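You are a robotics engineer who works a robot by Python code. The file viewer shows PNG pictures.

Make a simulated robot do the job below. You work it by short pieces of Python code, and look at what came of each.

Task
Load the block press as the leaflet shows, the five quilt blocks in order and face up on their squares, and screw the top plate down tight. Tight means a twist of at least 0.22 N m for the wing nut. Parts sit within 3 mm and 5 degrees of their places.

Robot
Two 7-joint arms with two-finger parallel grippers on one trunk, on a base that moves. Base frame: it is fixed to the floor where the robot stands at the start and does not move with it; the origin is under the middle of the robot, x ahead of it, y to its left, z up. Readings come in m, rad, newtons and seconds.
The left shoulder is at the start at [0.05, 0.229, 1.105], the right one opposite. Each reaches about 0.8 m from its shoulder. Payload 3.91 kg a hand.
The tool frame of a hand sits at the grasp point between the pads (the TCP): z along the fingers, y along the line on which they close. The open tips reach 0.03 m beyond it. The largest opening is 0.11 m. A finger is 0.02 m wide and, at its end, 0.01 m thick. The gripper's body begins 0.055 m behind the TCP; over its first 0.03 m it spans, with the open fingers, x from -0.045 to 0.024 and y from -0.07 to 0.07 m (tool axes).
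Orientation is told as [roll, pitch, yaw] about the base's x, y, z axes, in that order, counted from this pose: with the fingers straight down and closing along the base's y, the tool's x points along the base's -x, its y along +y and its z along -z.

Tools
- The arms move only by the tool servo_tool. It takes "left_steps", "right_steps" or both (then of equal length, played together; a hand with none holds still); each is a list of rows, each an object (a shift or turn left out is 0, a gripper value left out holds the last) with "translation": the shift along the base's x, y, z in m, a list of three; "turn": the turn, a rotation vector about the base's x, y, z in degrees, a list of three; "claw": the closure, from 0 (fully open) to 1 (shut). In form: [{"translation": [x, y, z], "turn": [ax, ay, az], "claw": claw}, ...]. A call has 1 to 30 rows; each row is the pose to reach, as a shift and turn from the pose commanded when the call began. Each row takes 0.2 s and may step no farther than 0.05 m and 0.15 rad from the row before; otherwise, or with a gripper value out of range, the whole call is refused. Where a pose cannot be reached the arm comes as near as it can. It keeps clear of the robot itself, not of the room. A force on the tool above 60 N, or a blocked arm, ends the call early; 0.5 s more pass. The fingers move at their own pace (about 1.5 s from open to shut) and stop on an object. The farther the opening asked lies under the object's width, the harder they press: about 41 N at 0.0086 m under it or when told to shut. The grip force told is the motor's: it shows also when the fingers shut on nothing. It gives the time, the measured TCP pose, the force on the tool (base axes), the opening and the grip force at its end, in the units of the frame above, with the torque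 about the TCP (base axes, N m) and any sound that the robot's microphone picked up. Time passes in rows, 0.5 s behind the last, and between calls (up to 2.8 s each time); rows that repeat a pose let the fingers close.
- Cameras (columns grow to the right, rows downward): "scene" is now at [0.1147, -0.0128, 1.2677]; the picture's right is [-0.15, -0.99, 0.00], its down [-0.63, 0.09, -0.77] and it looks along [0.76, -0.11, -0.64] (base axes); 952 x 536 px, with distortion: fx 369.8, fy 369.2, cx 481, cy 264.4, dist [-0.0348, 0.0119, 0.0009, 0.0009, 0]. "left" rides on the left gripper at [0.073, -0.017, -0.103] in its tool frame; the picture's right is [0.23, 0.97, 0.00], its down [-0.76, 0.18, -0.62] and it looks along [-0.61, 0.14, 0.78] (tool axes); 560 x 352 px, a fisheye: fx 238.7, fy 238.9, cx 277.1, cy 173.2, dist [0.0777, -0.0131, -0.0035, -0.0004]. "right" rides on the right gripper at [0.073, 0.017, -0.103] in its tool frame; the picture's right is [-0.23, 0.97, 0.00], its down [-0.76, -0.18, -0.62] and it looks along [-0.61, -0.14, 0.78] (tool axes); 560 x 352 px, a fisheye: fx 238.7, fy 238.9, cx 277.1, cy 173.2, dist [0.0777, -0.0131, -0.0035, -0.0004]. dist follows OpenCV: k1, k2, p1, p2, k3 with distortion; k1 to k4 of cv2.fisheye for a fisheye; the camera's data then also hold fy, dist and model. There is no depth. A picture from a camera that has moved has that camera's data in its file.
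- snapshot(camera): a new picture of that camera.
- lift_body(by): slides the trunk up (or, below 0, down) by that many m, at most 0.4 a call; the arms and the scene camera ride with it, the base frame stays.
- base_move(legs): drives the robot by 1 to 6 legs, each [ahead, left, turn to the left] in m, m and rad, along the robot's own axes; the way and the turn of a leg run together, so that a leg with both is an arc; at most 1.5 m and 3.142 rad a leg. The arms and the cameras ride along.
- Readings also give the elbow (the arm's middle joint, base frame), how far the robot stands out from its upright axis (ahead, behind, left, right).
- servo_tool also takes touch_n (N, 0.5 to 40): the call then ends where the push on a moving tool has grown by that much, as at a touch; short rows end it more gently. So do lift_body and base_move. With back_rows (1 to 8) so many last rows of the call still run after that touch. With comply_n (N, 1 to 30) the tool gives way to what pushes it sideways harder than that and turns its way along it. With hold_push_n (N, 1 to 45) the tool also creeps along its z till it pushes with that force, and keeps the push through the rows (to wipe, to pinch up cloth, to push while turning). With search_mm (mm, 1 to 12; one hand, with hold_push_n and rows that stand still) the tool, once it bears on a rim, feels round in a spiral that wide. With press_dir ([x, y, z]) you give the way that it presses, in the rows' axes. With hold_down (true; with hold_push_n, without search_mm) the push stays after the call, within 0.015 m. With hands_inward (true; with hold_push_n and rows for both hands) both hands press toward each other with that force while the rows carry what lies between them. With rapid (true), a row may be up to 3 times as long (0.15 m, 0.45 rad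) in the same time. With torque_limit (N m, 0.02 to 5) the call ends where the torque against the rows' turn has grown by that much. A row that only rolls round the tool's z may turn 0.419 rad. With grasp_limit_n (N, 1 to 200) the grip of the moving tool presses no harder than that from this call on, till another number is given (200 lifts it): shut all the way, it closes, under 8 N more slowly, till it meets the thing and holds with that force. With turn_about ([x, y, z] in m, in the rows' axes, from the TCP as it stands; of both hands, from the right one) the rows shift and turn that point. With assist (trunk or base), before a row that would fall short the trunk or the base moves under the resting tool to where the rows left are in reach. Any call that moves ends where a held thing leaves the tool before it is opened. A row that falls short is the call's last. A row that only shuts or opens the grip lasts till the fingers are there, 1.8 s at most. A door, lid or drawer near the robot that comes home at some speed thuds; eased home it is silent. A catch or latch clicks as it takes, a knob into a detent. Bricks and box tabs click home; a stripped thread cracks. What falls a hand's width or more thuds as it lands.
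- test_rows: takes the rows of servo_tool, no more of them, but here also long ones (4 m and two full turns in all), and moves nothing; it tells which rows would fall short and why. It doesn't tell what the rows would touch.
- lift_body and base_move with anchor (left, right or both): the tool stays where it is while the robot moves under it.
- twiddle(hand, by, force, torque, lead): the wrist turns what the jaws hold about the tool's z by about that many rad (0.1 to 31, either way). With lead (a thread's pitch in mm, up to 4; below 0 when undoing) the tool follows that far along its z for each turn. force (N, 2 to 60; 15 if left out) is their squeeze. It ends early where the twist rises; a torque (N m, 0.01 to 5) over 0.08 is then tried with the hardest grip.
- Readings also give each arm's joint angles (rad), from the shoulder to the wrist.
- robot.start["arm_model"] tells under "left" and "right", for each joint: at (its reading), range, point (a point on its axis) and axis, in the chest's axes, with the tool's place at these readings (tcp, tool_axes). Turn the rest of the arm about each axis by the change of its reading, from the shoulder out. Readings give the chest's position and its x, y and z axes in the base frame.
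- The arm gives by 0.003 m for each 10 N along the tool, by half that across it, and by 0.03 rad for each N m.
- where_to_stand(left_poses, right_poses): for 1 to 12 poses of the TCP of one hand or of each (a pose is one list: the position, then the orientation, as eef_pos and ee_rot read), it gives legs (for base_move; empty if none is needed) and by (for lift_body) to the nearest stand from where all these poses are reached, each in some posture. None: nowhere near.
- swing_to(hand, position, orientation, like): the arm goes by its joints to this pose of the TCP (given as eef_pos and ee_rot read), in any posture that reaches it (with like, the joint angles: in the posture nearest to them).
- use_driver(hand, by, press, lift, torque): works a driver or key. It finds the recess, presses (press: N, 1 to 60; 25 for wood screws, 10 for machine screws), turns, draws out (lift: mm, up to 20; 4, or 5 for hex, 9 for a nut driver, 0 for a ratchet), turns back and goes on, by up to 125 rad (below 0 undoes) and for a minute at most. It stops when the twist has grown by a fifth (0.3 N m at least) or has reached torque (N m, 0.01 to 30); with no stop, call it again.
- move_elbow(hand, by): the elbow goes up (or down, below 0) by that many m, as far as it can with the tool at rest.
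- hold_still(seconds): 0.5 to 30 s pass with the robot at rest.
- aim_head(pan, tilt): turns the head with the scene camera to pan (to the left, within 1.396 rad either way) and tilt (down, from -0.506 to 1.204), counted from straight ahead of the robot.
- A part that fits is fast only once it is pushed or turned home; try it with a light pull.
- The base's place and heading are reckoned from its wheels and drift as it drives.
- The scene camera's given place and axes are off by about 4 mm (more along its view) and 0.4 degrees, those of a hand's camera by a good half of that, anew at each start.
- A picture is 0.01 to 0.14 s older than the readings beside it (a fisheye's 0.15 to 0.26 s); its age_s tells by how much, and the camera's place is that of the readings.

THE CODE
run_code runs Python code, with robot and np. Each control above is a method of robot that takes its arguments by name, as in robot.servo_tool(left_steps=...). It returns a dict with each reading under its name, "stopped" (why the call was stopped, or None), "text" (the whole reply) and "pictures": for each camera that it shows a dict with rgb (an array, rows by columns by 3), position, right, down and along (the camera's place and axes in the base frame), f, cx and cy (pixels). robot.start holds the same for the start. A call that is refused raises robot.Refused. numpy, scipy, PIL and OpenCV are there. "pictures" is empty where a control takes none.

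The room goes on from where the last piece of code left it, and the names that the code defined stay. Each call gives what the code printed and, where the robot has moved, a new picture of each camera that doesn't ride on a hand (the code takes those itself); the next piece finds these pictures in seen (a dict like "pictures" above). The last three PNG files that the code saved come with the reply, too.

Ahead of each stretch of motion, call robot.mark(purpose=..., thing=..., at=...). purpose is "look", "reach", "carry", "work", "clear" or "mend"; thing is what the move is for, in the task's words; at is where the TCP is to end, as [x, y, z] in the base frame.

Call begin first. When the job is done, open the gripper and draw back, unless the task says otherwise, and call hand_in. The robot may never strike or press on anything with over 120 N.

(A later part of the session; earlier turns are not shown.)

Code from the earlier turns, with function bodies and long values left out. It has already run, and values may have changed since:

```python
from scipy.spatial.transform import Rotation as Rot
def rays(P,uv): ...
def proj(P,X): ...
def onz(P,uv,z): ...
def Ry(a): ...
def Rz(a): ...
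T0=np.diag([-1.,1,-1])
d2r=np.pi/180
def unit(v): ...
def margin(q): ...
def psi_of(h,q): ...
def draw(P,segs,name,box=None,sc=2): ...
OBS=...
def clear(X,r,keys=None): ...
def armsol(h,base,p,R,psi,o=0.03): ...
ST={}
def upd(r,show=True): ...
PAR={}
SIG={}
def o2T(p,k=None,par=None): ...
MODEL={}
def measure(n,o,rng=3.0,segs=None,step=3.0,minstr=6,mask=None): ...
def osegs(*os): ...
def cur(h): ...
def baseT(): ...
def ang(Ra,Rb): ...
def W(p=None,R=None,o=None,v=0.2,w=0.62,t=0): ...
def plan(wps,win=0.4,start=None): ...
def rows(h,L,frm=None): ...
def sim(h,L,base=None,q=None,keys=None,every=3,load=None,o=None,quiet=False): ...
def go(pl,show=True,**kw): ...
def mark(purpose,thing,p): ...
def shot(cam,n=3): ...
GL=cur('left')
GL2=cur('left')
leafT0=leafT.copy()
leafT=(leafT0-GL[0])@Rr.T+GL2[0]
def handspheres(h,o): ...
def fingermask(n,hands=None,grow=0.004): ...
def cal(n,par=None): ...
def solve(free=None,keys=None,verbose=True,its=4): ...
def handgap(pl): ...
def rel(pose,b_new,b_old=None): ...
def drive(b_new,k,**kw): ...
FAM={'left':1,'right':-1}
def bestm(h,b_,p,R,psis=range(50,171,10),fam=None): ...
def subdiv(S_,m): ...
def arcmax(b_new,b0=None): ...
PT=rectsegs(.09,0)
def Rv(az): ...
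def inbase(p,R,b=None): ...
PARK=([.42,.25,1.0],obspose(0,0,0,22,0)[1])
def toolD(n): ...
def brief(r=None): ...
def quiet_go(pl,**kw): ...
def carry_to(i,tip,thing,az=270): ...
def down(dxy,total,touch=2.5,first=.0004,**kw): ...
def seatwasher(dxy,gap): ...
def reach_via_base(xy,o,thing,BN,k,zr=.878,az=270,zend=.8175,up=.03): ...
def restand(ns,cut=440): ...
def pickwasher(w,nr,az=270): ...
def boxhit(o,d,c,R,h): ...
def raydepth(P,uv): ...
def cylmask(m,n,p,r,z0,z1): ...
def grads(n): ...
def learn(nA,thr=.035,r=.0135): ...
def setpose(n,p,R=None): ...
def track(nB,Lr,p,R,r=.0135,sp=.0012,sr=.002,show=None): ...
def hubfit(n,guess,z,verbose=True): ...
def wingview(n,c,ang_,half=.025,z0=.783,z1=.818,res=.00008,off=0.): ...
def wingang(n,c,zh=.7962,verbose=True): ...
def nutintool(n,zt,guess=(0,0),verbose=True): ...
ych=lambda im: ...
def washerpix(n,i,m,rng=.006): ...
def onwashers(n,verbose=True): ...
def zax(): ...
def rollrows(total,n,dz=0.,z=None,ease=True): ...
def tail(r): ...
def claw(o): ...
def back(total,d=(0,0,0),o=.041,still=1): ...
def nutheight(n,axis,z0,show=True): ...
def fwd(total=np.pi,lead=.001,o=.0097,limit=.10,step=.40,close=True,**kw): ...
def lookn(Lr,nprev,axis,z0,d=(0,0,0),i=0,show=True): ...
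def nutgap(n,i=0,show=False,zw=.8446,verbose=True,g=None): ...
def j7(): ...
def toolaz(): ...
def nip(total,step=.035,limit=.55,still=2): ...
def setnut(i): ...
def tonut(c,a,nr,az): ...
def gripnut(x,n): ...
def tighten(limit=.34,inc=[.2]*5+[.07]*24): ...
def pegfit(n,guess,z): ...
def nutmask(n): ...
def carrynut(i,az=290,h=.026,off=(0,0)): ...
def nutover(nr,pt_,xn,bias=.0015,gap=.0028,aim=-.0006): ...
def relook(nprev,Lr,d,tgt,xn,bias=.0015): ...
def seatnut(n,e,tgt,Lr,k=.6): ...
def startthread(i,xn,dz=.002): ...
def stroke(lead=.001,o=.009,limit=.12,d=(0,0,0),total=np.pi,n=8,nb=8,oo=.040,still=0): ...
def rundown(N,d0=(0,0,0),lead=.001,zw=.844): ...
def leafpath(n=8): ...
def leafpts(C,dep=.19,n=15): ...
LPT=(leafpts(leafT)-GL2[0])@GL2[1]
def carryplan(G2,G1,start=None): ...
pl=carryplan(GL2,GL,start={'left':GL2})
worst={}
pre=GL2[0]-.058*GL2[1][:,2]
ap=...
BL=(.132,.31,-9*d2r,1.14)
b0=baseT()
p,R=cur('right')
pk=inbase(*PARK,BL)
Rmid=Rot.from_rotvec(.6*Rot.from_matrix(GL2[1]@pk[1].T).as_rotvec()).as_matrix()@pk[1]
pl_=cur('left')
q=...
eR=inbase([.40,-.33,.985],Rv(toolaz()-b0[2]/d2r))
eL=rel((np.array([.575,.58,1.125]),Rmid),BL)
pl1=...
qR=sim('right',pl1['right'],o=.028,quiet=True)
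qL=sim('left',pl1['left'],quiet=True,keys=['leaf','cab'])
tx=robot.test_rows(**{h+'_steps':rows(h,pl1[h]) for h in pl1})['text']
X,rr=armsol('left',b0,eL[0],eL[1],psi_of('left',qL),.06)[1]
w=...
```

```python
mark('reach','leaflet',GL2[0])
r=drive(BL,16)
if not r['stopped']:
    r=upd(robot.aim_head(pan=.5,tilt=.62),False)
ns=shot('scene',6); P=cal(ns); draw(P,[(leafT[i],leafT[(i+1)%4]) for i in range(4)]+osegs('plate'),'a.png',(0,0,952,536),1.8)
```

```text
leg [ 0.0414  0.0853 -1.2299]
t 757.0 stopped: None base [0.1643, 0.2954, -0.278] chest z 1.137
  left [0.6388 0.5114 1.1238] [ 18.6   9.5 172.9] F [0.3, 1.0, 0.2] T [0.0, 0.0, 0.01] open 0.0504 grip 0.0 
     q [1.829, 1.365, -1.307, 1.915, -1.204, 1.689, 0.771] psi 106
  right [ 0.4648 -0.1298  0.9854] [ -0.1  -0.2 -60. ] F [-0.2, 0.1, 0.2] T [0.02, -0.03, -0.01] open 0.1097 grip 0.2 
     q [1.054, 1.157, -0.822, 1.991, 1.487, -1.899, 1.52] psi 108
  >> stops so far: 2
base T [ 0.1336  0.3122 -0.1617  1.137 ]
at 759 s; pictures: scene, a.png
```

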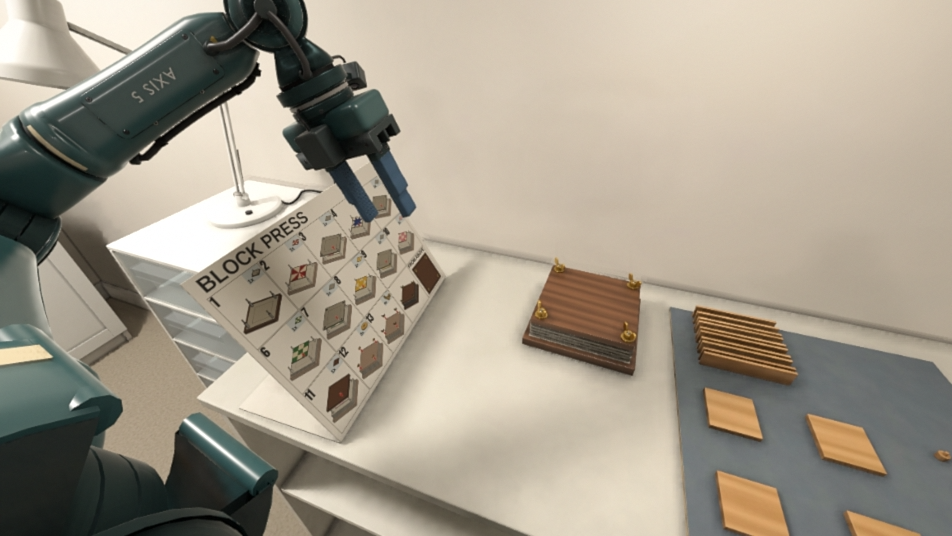

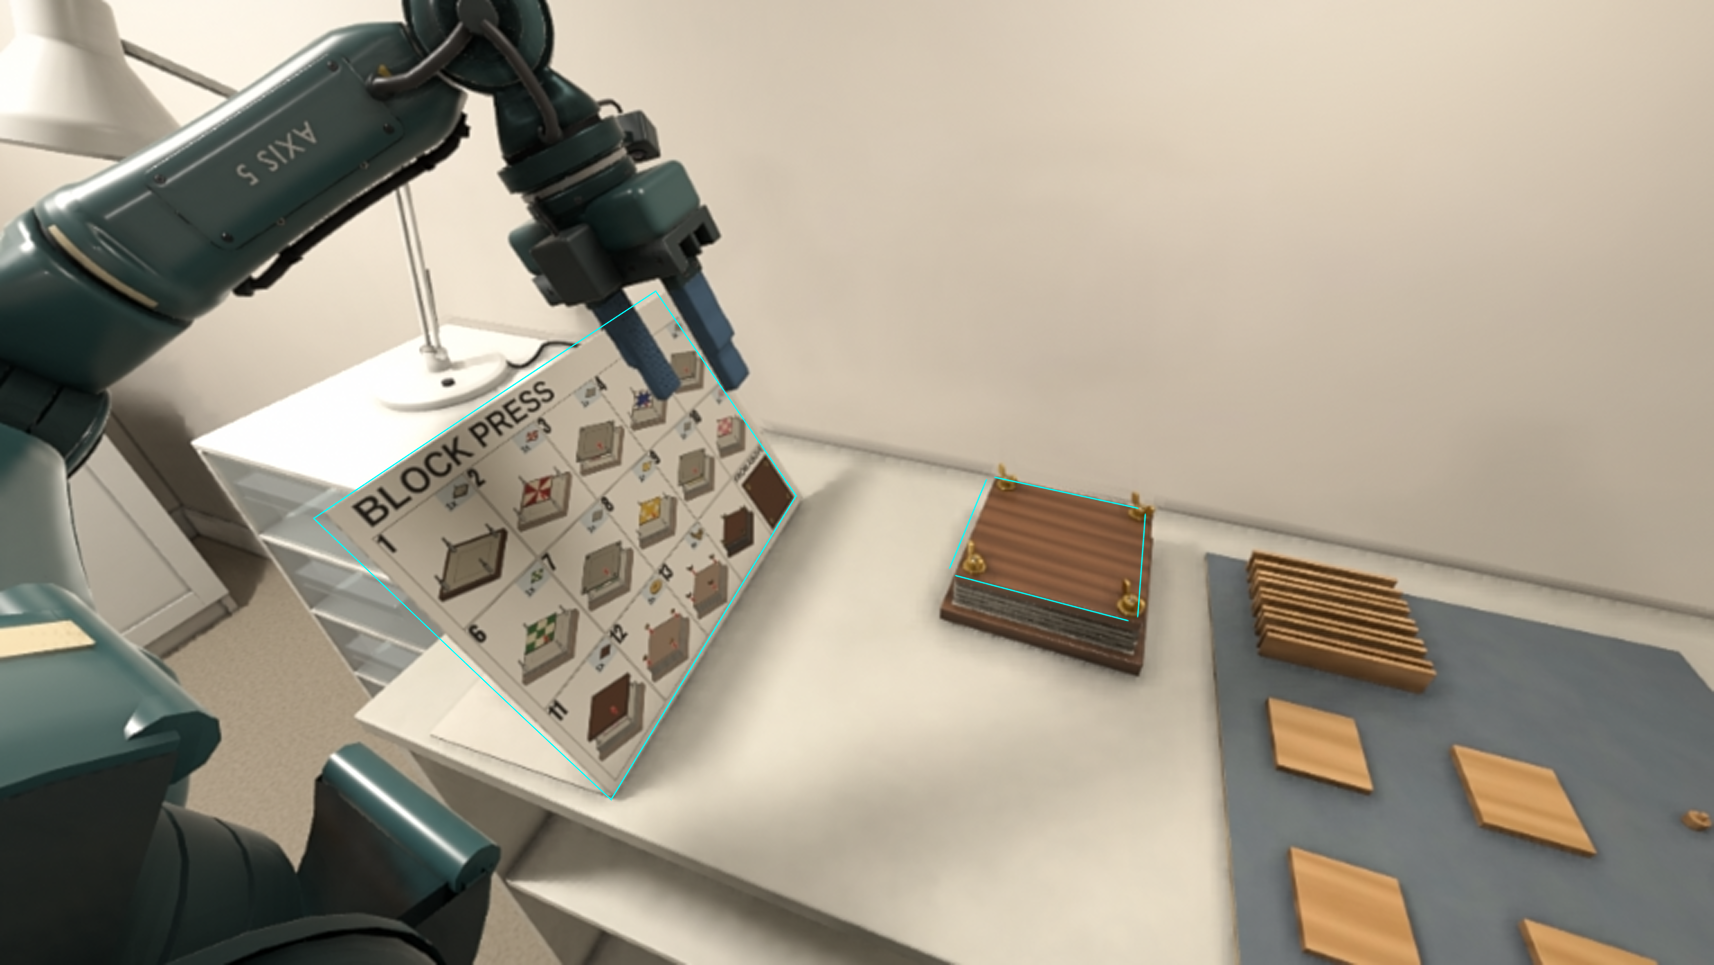

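```python
print(list(MODEL))
m=fingermask(ns); SIG['st%d'%CUR][:]=[.008,.008,.015]
for it in range(5):
    measure(ns,'plate',(8,5,3,2,1.5)[it],segs=subdiv(PT,2),mask=m,minstr=5); solve(['st%d'%CUR,'e_'+ns],verbose=it==4)
print(np.round(baseT(),4)); P=cal(ns)
draw(P,[(leafT[i],leafT[(i+1)%4]) for i in range(4)]+osegs('plate'),'a.png',(150,130,700,470),3)
def tri(obs):
    A=np.zeros((3,3)); b=np.zeros(3)
    for k,uv in obs:
        Q=cal(k); d=unit(rays(Q,np.array([uv],float))[0]); M=np.eye(3)-np.outer(d,d); A+=M; b+=M@Q['position']
    return np.linalg.solve(A,b)
print('lamp base',onz(P,np.array([[247,210]]),.86)[0], 'cab corner',tri([(ns,(107,246)),('S12',(352,264))]))
print('lamp foot',tri([(ns,(241,200)),('S2',(-10+0,222))]) )
draw(cal('S12'),[],'b.png',(250,60,600,360),4)
```

```text
['red', 'green', 'blue', 'pink', 'yellow', 'press', 'held', 'red2', 'riser', 'red3', 'red_in', 'card1', 'press_e', 'hc', 'rim', 'c1', 'blue_in', 'c2', 'green_in', 'c3', 'yellow_in', 'c4', 'pink_in', 'plr', 'hp', 'plate']
st16 [0.0016 0.0003 0.0039] +- [0.0012 0.0025 0.0037]
e_S294 [ 0.      0.     -0.0006 -0.0002  0.0012  0.0001] +- [0.0007 0.0007 0.0006 0.0014]
{}
[ 0.135   0.3144 -0.1526  1.137 ]
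lamp base [0.856  1.2145 0.86  ] cab corner [0.6838 1.5792 0.7735]
lamp foot [0.747  1.0591 0.9662]
at 759 s; pictures: a.png, b.png
```

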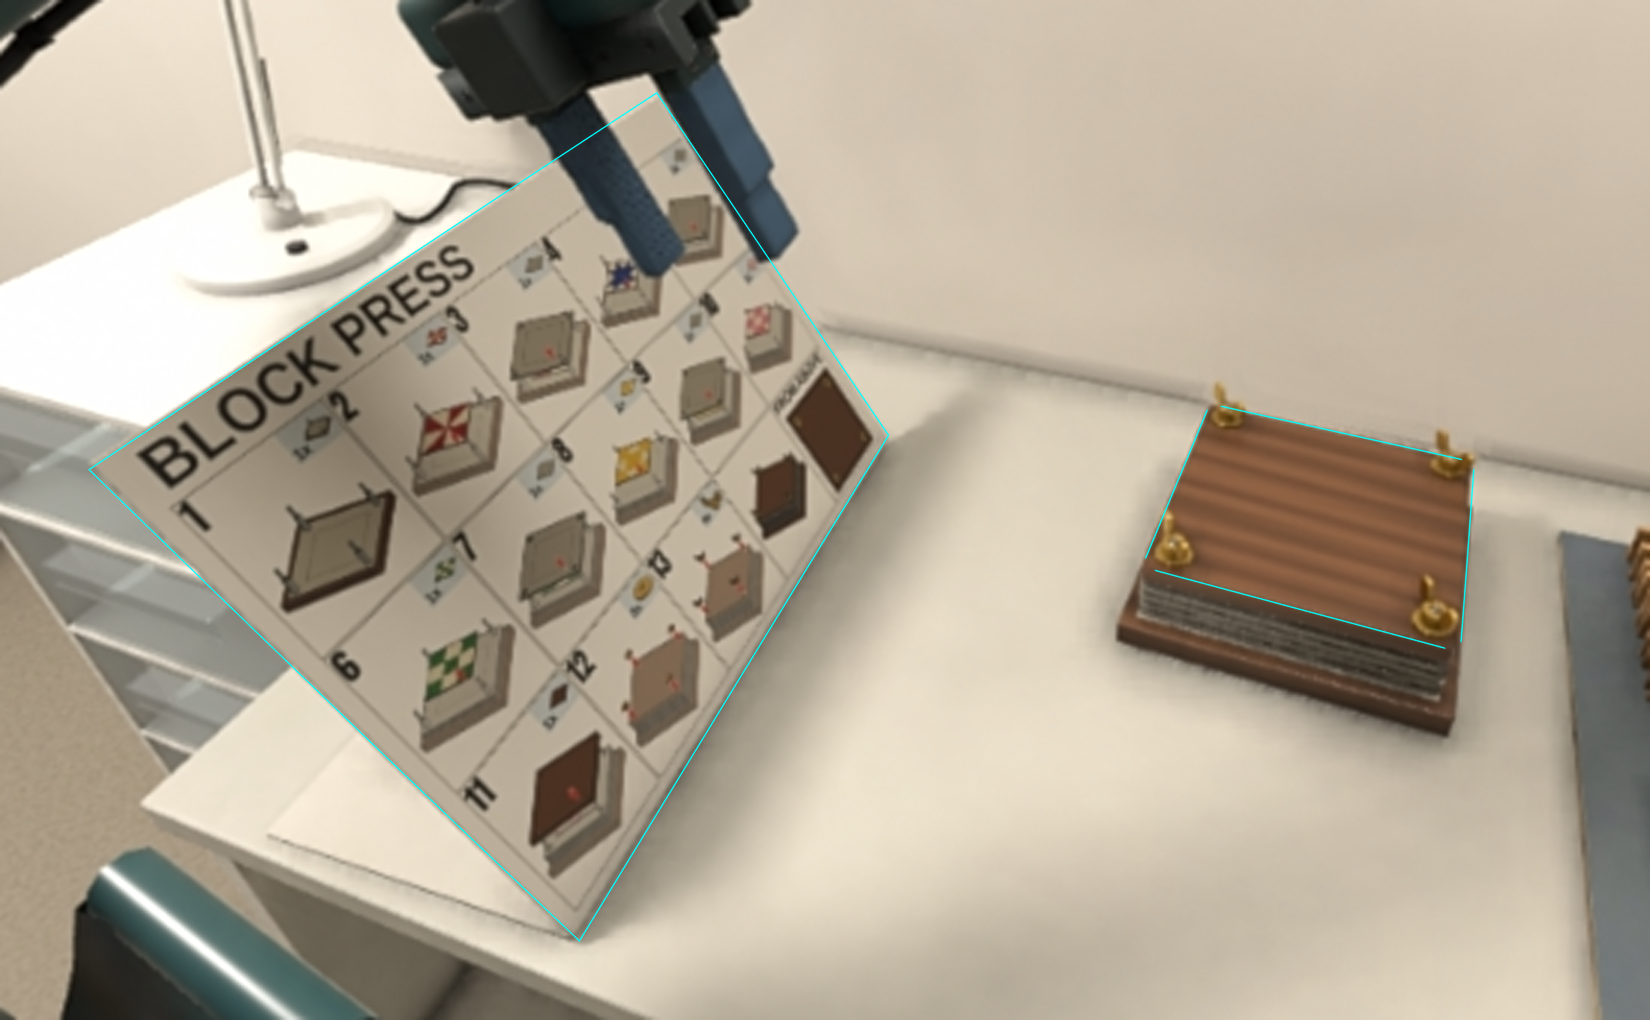

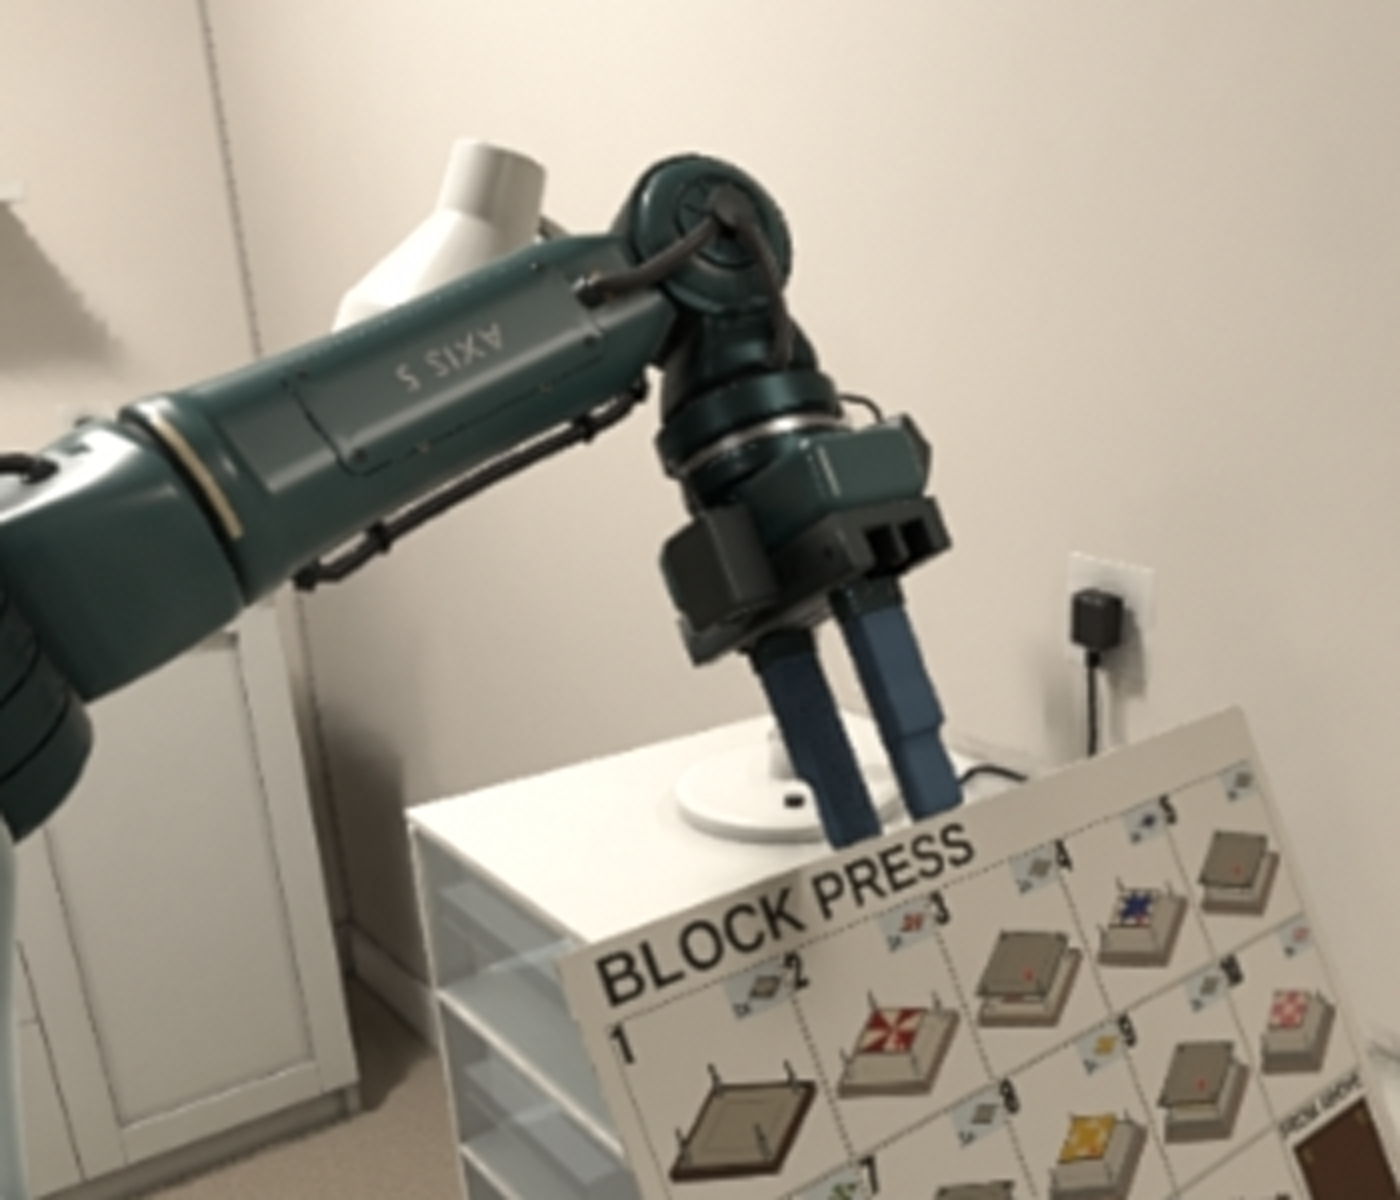

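```python
pL,RL_=cur('left'); pre=GL2[0]-.058*GL2[1][:,2]
ap=plan({'left':[W(pre+[-.012,-.06,.032],GL2[1],v=.18),W(pre+[0,-.004,.004],v=.12),W(pre,v=.08),W(t=.2)]})
sim('left',ap['left'],keys=['leaf','cab']); tx=robot.test_rows(left_steps=rows('left',ap['left']))['text']; print(tx)
if 'every row' in tx:
    mark('reach','leaflet',GL2[0]); r=go(ap)
    nl=shot('left',4); ns=shot('scene',4); sg=[(leafT[i],leafT[(i+1)%4]) for i in range(4)]
    draw(cal(nl),sg,'r.png',(0,0,560,352),2); pl_,Rl_=cur('left')
    draw(cal(ns),sg+[(pl_+Rl_@[0,s*.025,.03],pl_+Rl_@[0,s*.025,.088]) for s in (1,-1)],'a.png',(150,80,450,330),4)
```

```text
0 [0.579 0.593 1.123] [ 1.84  1.38 -1.33  1.89 -1.19  1.69  0.75] psi 106 d 0.389 dq 0.03
   3 [0.6   0.686 1.12 ] [ 2.03  1.44 -1.59  1.56 -1.1   1.77  0.44] psi 106 d 0.461 dq 0.14
   6 [0.619 0.773 1.105] [ 1.94  1.38 -1.56  1.14 -1.11  1.91  0.14] psi 106 d 0.535 dq 0.11
   9 [0.626 0.81  1.085] [ 1.93  1.35 -1.63  0.97 -1.13  1.91 -0.02] psi 103 d 0.559 dq 0.02
   10 [0.626 0.81  1.085] [ 1.93  1.35 -1.63  0.97 -1.13  1.91 -0.02] psi 103 d 0.559 dq 0.00
left 11 rows; margin 0.09 dmax 0.559 {'leaf': (0.018, 6), 'cab': (0.105, 10)}
every row is in reach
t 761.4 stopped: None base [0.1644, 0.2954, -0.278] chest z 1.137
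  left [0.7148 0.7305 1.0853] [ 30.1   0.1 175.7] F [0.5, -0.8, -0.4] T [0.01, -0.01, 0.04] open 0.0504 grip 0.1 
     q [1.695, 1.339, -1.295, 0.956, -1.223, 1.969, -0.01] psi 110
  right [ 0.4649 -0.1299  0.9853] [ -0.2  -0.3 -60.1] F [-0.5, 0.4, 0.8] T [-0.03, -0.03, 0.01] open 0.1097 grip 0.0 
     q [1.054, 1.157, -0.822, 1.991, 1.487, -1.899, 1.52] psi 108
  >> left joints allow a turn about the tool's z of: [2.967, -2.967]
  >> stops so far: 2
at 761 s; pictures: scene, r.png, a.png
```

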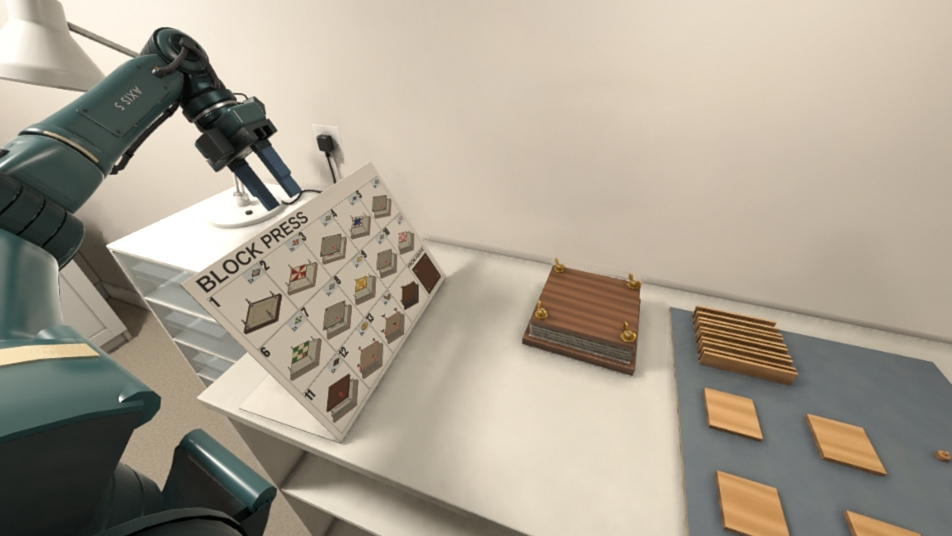

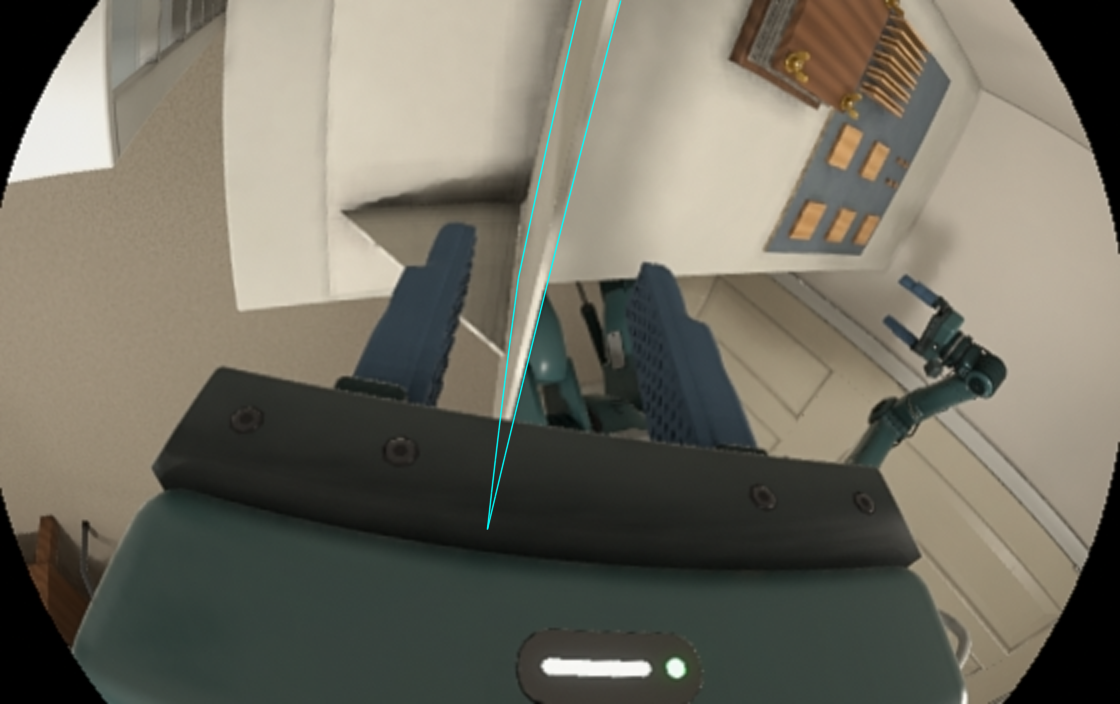

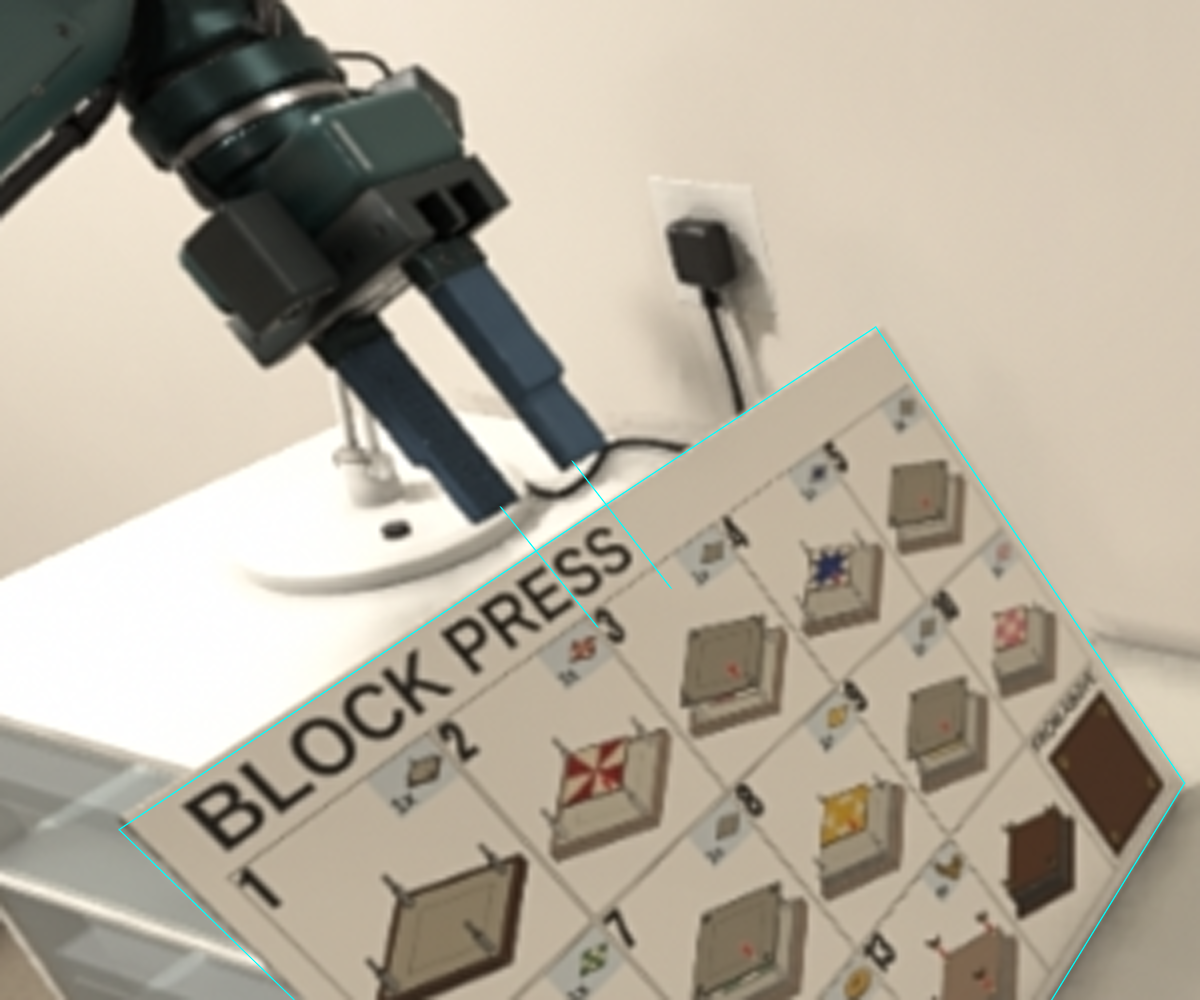

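```python
ap=plan({'left':[W(GL2[0],GL2[1],o=.025,v=.07)]})
L=ap['left']+[(GL2[0],GL2[1],0.)]
r=go({'left':L},grasp_limit_n=200)
nl=shot('left',4); draw(cal(nl),[],'r.png',(0,0,560,352),2)
G2=cur('left'); print(G2[0],ST['left_wrist_force'],ST['left_wrist_torque'])
pl=carryplan(G2,(GL[0]+G2[0]-GL2[0],GL[1])); print(len(pl['left'])); sim('left',pl['left'],quiet=True,keys=['cab','wall']); print(robot.test_rows(left_steps=rows('left',pl['left'][:30]))['text'])
```

```text
t 763.8 stopped: None base [0.1644, 0.2954, -0.278] chest z 1.137
  left [0.7132 0.7008 1.0343] [ 30.    0.1 176.1] F [-0.2, 0.2, 0.7] T [-0.01, -0.08, -0.05] open 0.0027 grip 40.9 
     q [1.552, 1.41, -1.328, 1.15, -1.131, 1.777, 0.044] psi 101
  right [ 0.4648 -0.1298  0.9853] [ -0.2  -0.3 -60.1] F [0.7, 0.7, 0.2] T [0.0, -0.02, 0.01] open 0.1097 grip 0.0 
     q [1.054, 1.157, -0.822, 1.991, 1.487, -1.899, 1.52] psi 108
  >> left joints allow a turn about the tool's z of: [2.967, -2.967]
  >> stops so far: 2
[0.6276 0.7806 1.0343] [-0.2, 0.2, 0.7] [-0.01, -0.08, -0.05]
32
left 32 rows; margin 0.04 dmax 0.537 {'cab': (0.093, 0), 'wall': (0.248, 31)}
every row is in reach
at 764 s; pictures: scene, r.png
```

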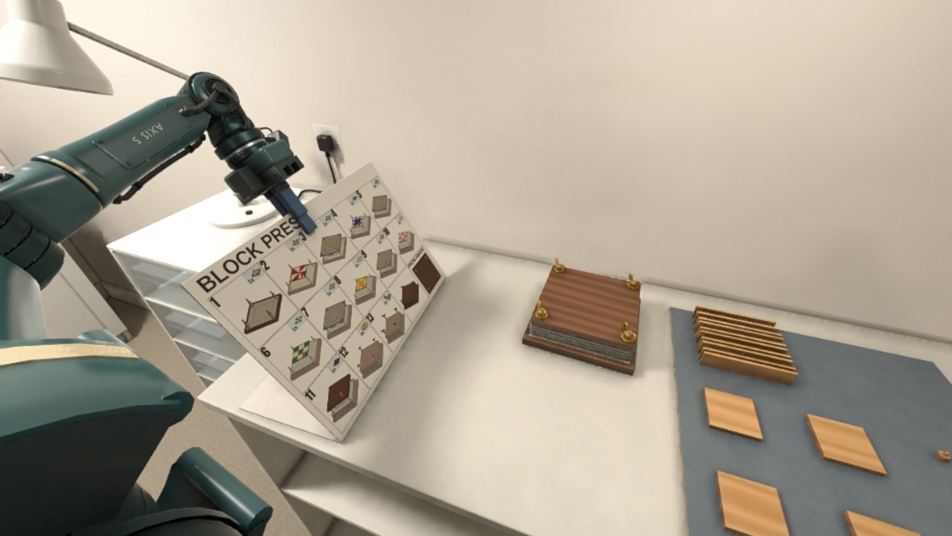

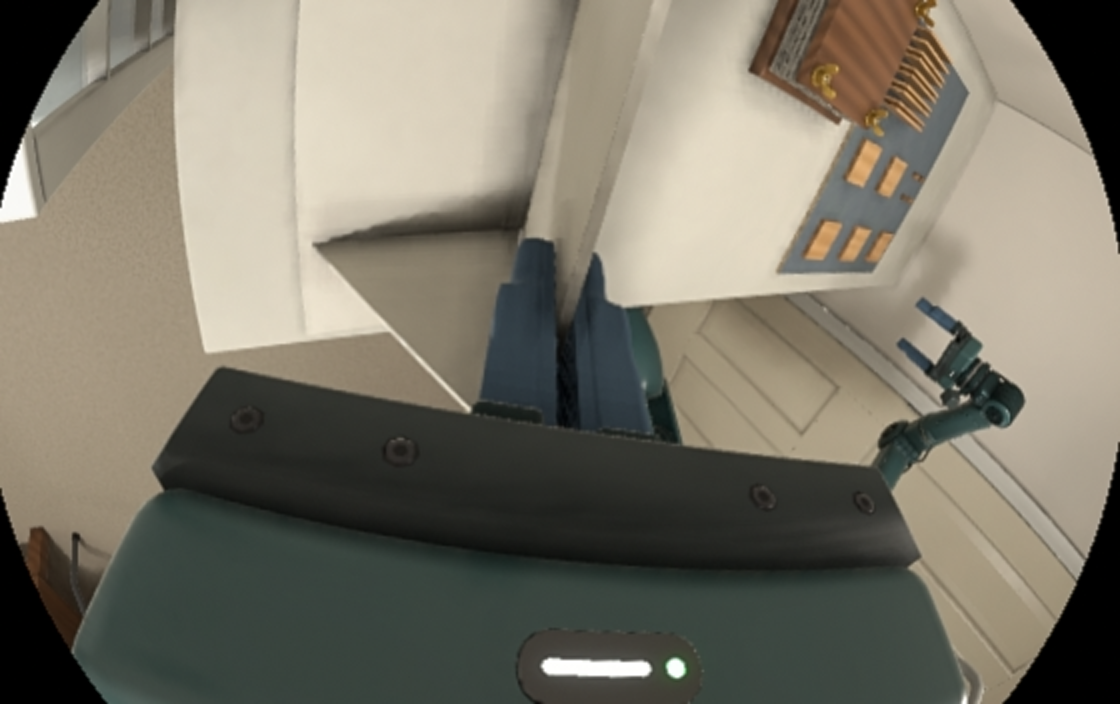

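```python
print(o2T(ST['left_elbow']))
LPT=(leafpts(leafT,n=43)-GL2[0])@GL2[1]; b=baseT()
for i,(p,R,o) in enumerate(pl['left']):
    if i%2: continue
    Y=p+LPT@R.T; out=[]
    for ps in (50,70,90,110):
        s=armsol('left',b,p,R,ps*d2r,.003); X,rr=s[1]; far=np.linalg.norm(X-p,axis=1)>.17
        D=np.linalg.norm(X[far][:,None]-Y[None],axis=2)-rr[far][:,None]; m=max([margin(q) for q in s[0] if q[5]>0]+[-9]); out.append('%d: %.3f (m %.2f)'%(ps,D.min(),m))
    print(i,p.round(3),out)
```

```text
[0.3309 0.8207 1.14  ]
0 [0.628 0.781 1.036] ['50: 0.132 (m 0.48)', '70: 0.124 (m 0.46)', '90: 0.094 (m 0.32)', '110: 0.057 (m 0.15)']
2 [0.628 0.78  1.051] ['50: 0.132 (m 0.46)', '70: 0.119 (m 0.44)', '90: 0.088 (m 0.30)', '110: 0.052 (m 0.13)']
4 [0.623 0.775 1.063] ['50: 0.129 (m 0.44)', '70: 0.109 (m 0.38)', '90: 0.077 (m 0.24)', '110: 0.038 (m 0.07)']
6 [0.615 0.764 1.064] ['50: 0.126 (m 0.40)', '70: 0.104 (m 0.30)', '90: 0.067 (m 0.16)', '110: 0.025 (m -0.00)']
8 [0.606 0.753 1.064] ['50: 0.123 (m 0.35)', '70: 0.105 (m 0.24)', '90: 0.067 (m 0.09)', '110: 0.025 (m -0.08)']
10 [0.597 0.742 1.064] ['50: 0.122 (m 0.30)', '70: 0.106 (m 0.18)', '90: 0.073 (m 0.03)', '110: 0.034 (m -0.15)']
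12 [0.591 0.726 1.064] ['50: 0.122 (m 0.27)', '70: 0.107 (m 0.14)', '90: 0.078 (m -0.02)', '110: 0.043 (m -0.21)']
14 [0.587 0.707 1.064] ['50: 0.123 (m 0.26)', '70: 0.108 (m 0.11)', '90: 0.081 (m -0.06)', '110: 0.048 (m -0.26)']
16 [0.583 0.686 1.064] ['50: 0.123 (m 0.24)', '70: 0.109 (m 0.09)', '90: 0.083 (m -0.09)', '110: 0.063 (m -0.30)']
18 [0.58  0.666 1.064] ['50: 0.123 (m 0.24)', '70: 0.110 (m 0.07)', '90: 0.090 (m -0.12)', '110: 0.069 (m -0.34)']
20 [0.58  0.629 1.064] ['50: 0.124 (m 0.22)', '70: 0.110 (m 0.09)', '90: 0.090 (m -0.11)', '110: 0.065 (m -0.34)']
22 [0.583 0.574 1.064] ['50: 0.125 (m 0.15)', '70: 0.111 (m 0.13)', '90: 0.081 (m -0.07)', '110: 0.051 (m -0.29)']
24 [0.587 0.515 1.064] ['50: 0.126 (m 0.06)', '70: 0.111 (m 0.17)', '90: 0.078 (m -0.02)', '110: 0.034 (m -0.23)']
26 [0.592 0.467 1.062] ['50: 0.126 (m 0.14)', '70: 0.111 (m 0.20)', '90: 0.076 (m 0.02)', '110: 0.030 (m -0.19)']
28 [0.597 0.438 1.054] ['50: 0.127 (m 0.19)', '70: 0.113 (m 0.22)', '90: 0.077 (m 0.04)', '110: 0.030 (m -0.16)']
30 [0.598 0.432 1.044] ['50: 0.128 (m 0.19)', '70: 0.115 (m 0.24)', '90: 0.080 (m 0.06)', '110: 0.034 (m -0.15)']
at 764 s; pictures: none, as the robot has not moved
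```

```python
G1=(GL[0]+G2[0]-GL2[0],GL[1]); L=pl['left'][:29]+[pl['left'][-1]]
print(robot.test_rows(left_steps=rows('left',L))['text'])
mark('carry','leaflet',G1[0]); r=go({'left':L})
if not r['stopped']:
    pL,RL_=cur('left'); print(pL-G1[0],ang(RL_,G1[1])/d2r)
    r=go({'left':[(pL-[0,0,z],RL_,None) for z in (.002,.004,.006,.0075,.009,.0105,.012)]},touch_n=3.)
    print(cur('left')[0]-G1[0])
ns=shot('scene',4); draw(cal(ns),[(leafT0[i],leafT0[(i+1)%4]) for i in range(4)],'a.png',(250,120,750,536),2.8)
```

```text
every row is in reach
t 770.2 stopped: None base [0.1644, 0.2954, -0.278] chest z 1.1368
  left [0.6445 0.3591 1.0437] [29.7  0.1 87.4] F [-0.4, 0.0, -2.5] T [0.01, -0.15, -0.01] open 0.0027 grip 41.1 
     q [2.04, 0.585, -2.089, 1.417, -0.735, 1.726, -0.653] psi 65
  right [ 0.4651 -0.1299  0.9853] [ -0.2  -0.3 -60.1] F [0.1, 0.2, 0.4] T [-0.03, 0.03, -0.03] open 0.1097 grip 0.0 
     q [1.056, 1.157, -0.82, 1.991, 1.489, -1.902, 1.52] psi 108
  >> left joints allow a turn about the tool's z of: [2.443, -3.84]
  >> stops so far: 2
[0.0021 0.0008 0.0091] 0.5584075644737022
t 772.1 stopped: stopped in row 7 (left hand): the force on the tool changed by as much as was asked; the commanded pose now lies on the row's line, as far along as the tool got base [0.1644, 0.2954, -0.278] chest z 1.1368
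  left [0.6426 0.3595 1.0349] [30.   0.1 87.2] F [0.2, -0.9, -2.1] T [-0.02, -0.05, -0.03] open 0.0027 grip 40.8 
     q [2.026, 0.592, -2.089, 1.426, -0.744, 1.712, -0.656] psi 65
  right [ 0.465  -0.1298  0.9852] [ -0.2  -0.3 -60.1] F [0.5, 0.4, 0.8] T [0.03, 0.0, -0.01] open 0.1097 grip 0.1 
     q [1.056, 1.157, -0.82, 1.991, 1.489, -1.902, 1.52] psi 108
  >> left joints allow a turn about the tool's z of: [2.443, -3.84]
  >> stops so far: 2
  >> stopped in row 7 (left hand): the force on the tool changed by as much as was asked; the commanded pose now lies on the row's line, as far along as the tool got
[0.0002 0.001  0.0003]
at 772 s; pictures: scene, a.png
```

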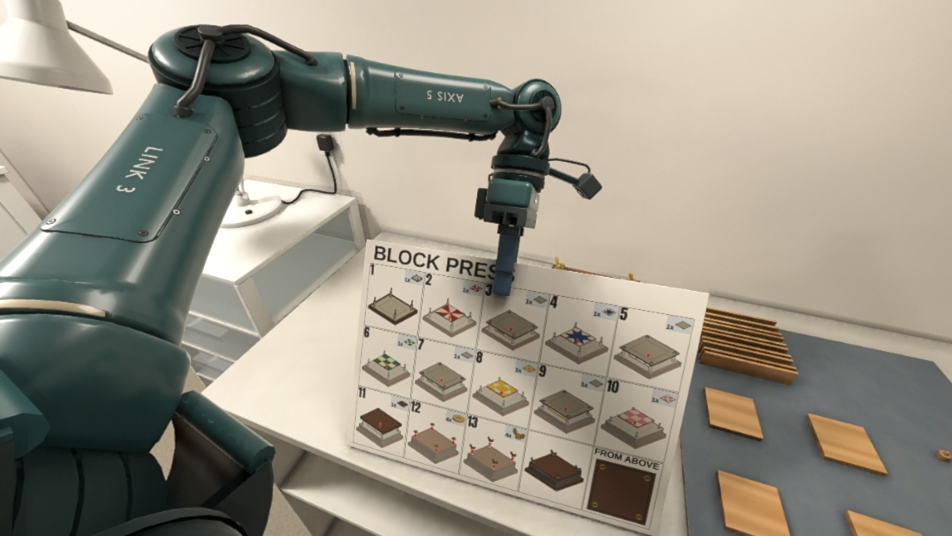

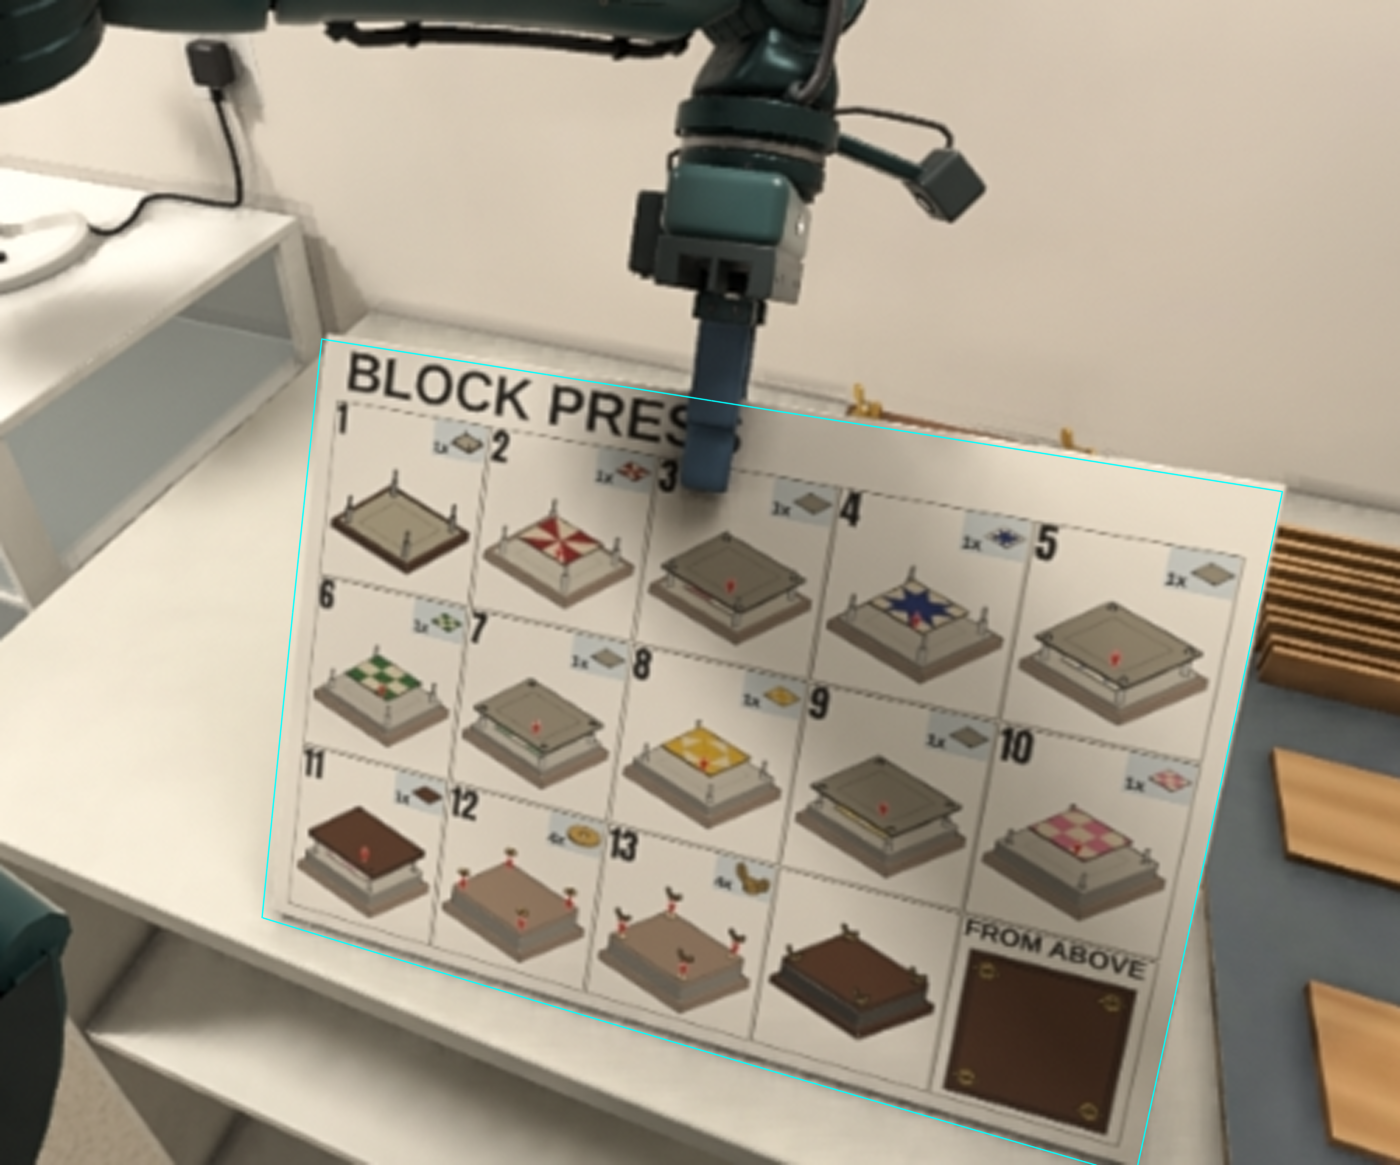

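```python
nl=shot('left',4); draw(cal(nl),osegs('plate'),'r.png',(0,0,560,352),2)
pL,RL_=cur('left'); OBS['leaf']=(leafT0.mean(0),GL[1]@GL2[1].T@OBS['leaf'][1],OBS['leaf'][2]) if abs(OBS['leaf'][0][1]-.7)<.05 else OBS['leaf']
Re=Rot.from_rotvec(.6*Rot.from_matrix(inbase(*PARK)[1]@RL_.T).as_rotvec()).as_matrix()@RL_
pl=plan({'left':[W(pL-.055*RL_[:,2],v=.09),W(pL+[-.01,.02,.082],Rot.from_rotvec(.25*Rot.from_matrix(Re@RL_.T).as_rotvec()).as_matrix()@RL_,v=.14),W(pL+[-.08,.07,.082],Rot.from_rotvec(.65*Rot.from_matrix(Re@RL_.T).as_rotvec()).as_matrix()@RL_,v=.18),W([.44,.58,1.10],Re,o=.11,v=.18)]})
L=[(pL,RL_,.045)]+pl['left']; sim('left',L,o=.045,keys=['leaf','cab','table'],every=2); tx=robot.test_rows(left_steps=rows('left',L))['text']; print(tx)
H=lambda p,R,o:min(clear(p+handspheres('left',o)[:,:3]@R.T,handspheres('left',o)[:,3],['leaf']).values())
print([round(H(p,R,o or .045),3) for p,R,o in L])
```

```text
0 [0.598 0.433 1.035] [ 2.03  0.59 -2.09  1.43 -0.74  1.71 -0.65] psi 65 d 0.487 dq 0.01
   2 [0.606 0.434 1.05 ] [ 2.04  0.57 -2.08  1.38 -0.73  1.75 -0.67] psi 65 d 0.497 dq 0.04
   4 [0.619 0.436 1.079] [ 2.07  0.54 -2.07  1.28 -0.71  1.83 -0.69] psi 65 d 0.513 dq 0.04
   6 [0.594 0.451 1.109] [ 2.2   0.68 -2.07  1.47 -0.7   1.76 -0.47] psi 68 d 0.479 dq 0.15
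   8 [0.555 0.477 1.117] [ 2.32  0.88 -2.06  1.74 -0.76  1.66 -0.21] psi 74 d 0.424 dq 0.14
   10 [0.511 0.511 1.115] [ 2.52  1.1  -2.15  2.01 -0.84  1.6   0.03] psi 80 d 0.362 dq 0.12
   12 [0.464 0.556 1.105] [ 2.77  1.39 -2.24  2.24 -0.96  1.7   0.26] psi 95 d 0.302 dq 0.16
   14 [0.44 0.58 1.1 ] [ 1.65  1.57 -1.02  2.33 -1.01  1.83  0.36] psi 107 d 0.277 dq 1.26
left 15 rows; margin 0.08 dmax 0.513 {'leaf': (0.013, 0), 'cab': (0.183, 14), 'table': (0.208, 0)}
every row is in reach
[0.013, 0.014, 0.017, 0.017, 0.02, 0.02, 0.025, 0.031, 0.039, 0.027, 0.04, 0.058, 0.075, 0.09, 0.094]
at 772 s; pictures: scene, r.png
```

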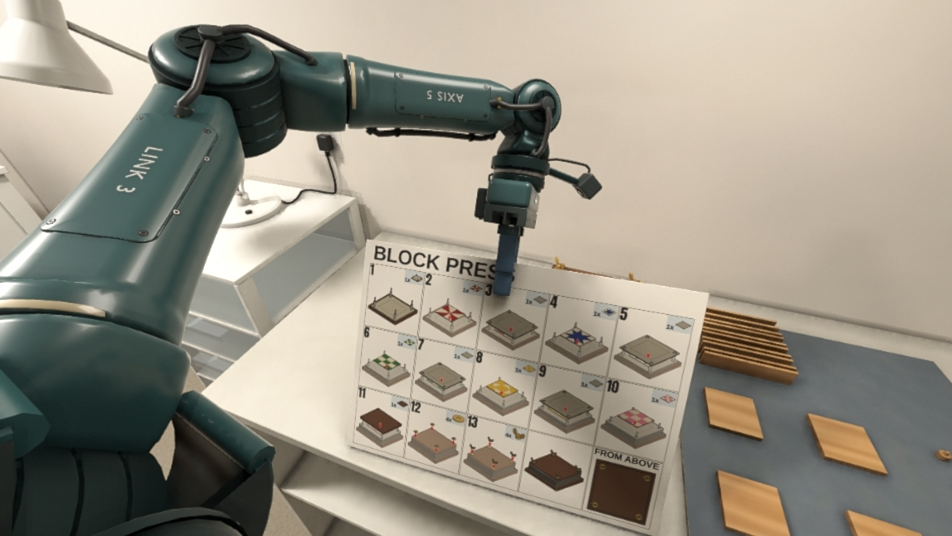

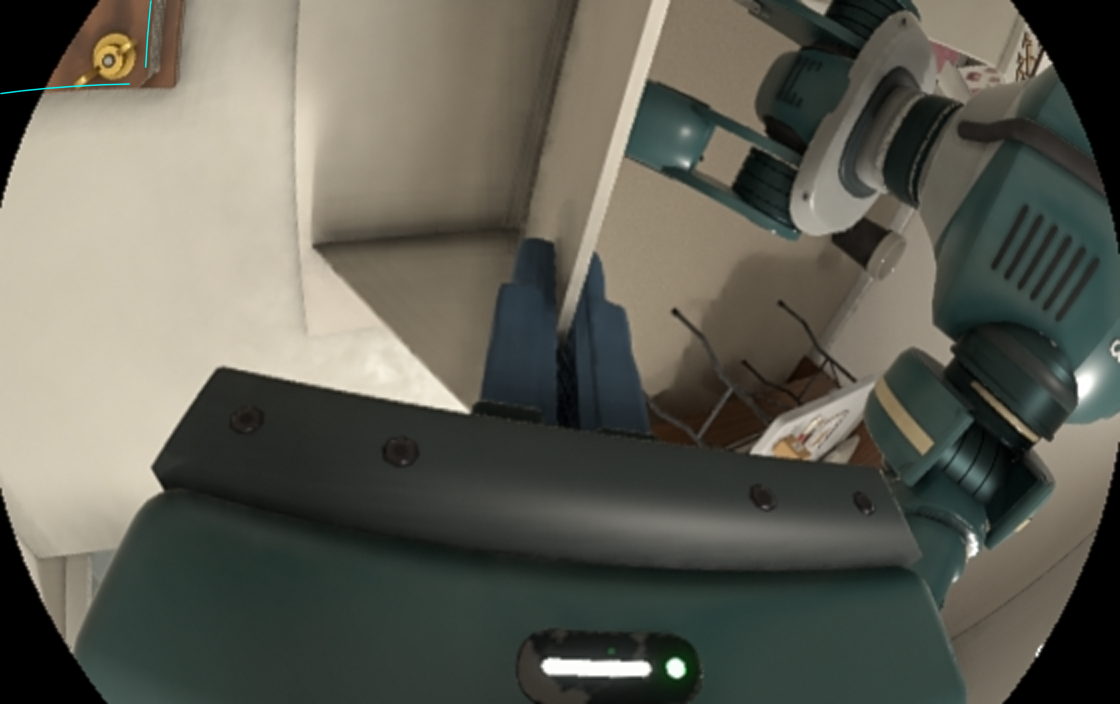

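```python
Rs=lambda s:Rot.from_rotvec(s*Rot.from_matrix(Re@RL_.T).as_rotvec()).as_matrix()@RL_
eL=np.array([.455,.515,1.125])
pl=plan({'left':[W(pL-.055*RL_[:,2],v=.09),W(pL+[-.01,.015,.085],Rs(.25),v=.14),W(pL+[-.075,.05,.09],Rs(.65),v=.18),W(eL,Re,o=.11,v=.16),W(t=.3)]})
L=pl['left']; sim('left',L,o=.045,keys=['leaf','cab','table'],every=3); tx=robot.test_rows(left_steps=rows('left',L))['text']; print(tx)
print([round(H(p,R,o or .045),3) for p,R,o in L])
if 'every row' in tx:
    mark('clear','leaflet',eL); r=go({'left':[(pL,RL_,.045)]+L})
ns=shot('scene',6); draw(cal(ns),[(leafT0[i],leafT0[(i+1)%4]) for i in range(4)]+osegs('plate'),'a.png',(250,120,750,536),2.8)
nl=shot('left',4); nr=shot('right',4); draw(cal(nl),[],'r.png',(0,0,560,352),2); draw(cal(nr),[],'b.png',(0,0,560,352),2)
```

```text
0 [0.601 0.433 1.039] [ 2.03  0.59 -2.09  1.42 -0.74  1.72 -0.66] psi 65 d 0.490 dq 0.01
   3 [0.619 0.436 1.079] [ 2.07  0.54 -2.07  1.28 -0.71  1.83 -0.69] psi 65 d 0.513 dq 0.03
   6 [0.574 0.456 1.12 ] [ 2.3   0.74 -2.11  1.6  -0.69  1.68 -0.34] psi 68 d 0.453 dq 0.15
   9 [0.514 0.487 1.125] [ 2.52  1.02 -2.13  1.99 -0.81  1.56  0.08] psi 77 d 0.366 dq 0.14
   12 [0.456 0.514 1.125] [ 2.82  1.24 -2.23  2.28 -0.88  1.57  0.44] psi 86 d 0.292 dq 0.08
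   14 [0.455 0.515 1.125] [ 2.84  1.24 -2.25  2.28 -0.88  1.56  0.44] psi 86 d 0.290 dq 0.00
left 15 rows; margin 0.13 dmax 0.513 {'leaf': (0.014, 0), 'cab': (0.245, 12), 'table': (0.212, 0)}
every row is in reach
[0.014, 0.017, 0.017, 0.02, 0.021, 0.027, 0.036, 0.044, 0.034, 0.047, 0.066, 0.085, 0.097, 0.098, 0.098]
t 776.2 stopped: None base [0.1644, 0.2954, -0.278] chest z 1.1366
  left [0.5097 0.4567 1.1254] [  8.1   8.3 134.2] F [0.2, 0.4, -0.9] T [0.0, 0.02, 0.01] open 0.1098 grip 0.0 
     q [2.634, 1.271, -2.016, 2.279, -0.908, 1.623, 0.489] psi 91
  right [ 0.4648 -0.1299  0.9853] [ -0.2  -0.3 -60.1] F [0.6, -0.7, -0.1] T [-0.03, 0.0, -0.02] open 0.1097 grip 0.0 
     q [1.058, 1.157, -0.82, 1.991, 1.489, -1.902, 1.52] psi 108
  >> left joints allow a turn about the tool's z of: [3.491, -2.618]
  >> stops so far: 2
at 776 s; pictures: scene, a.png, r.png, b.png
```

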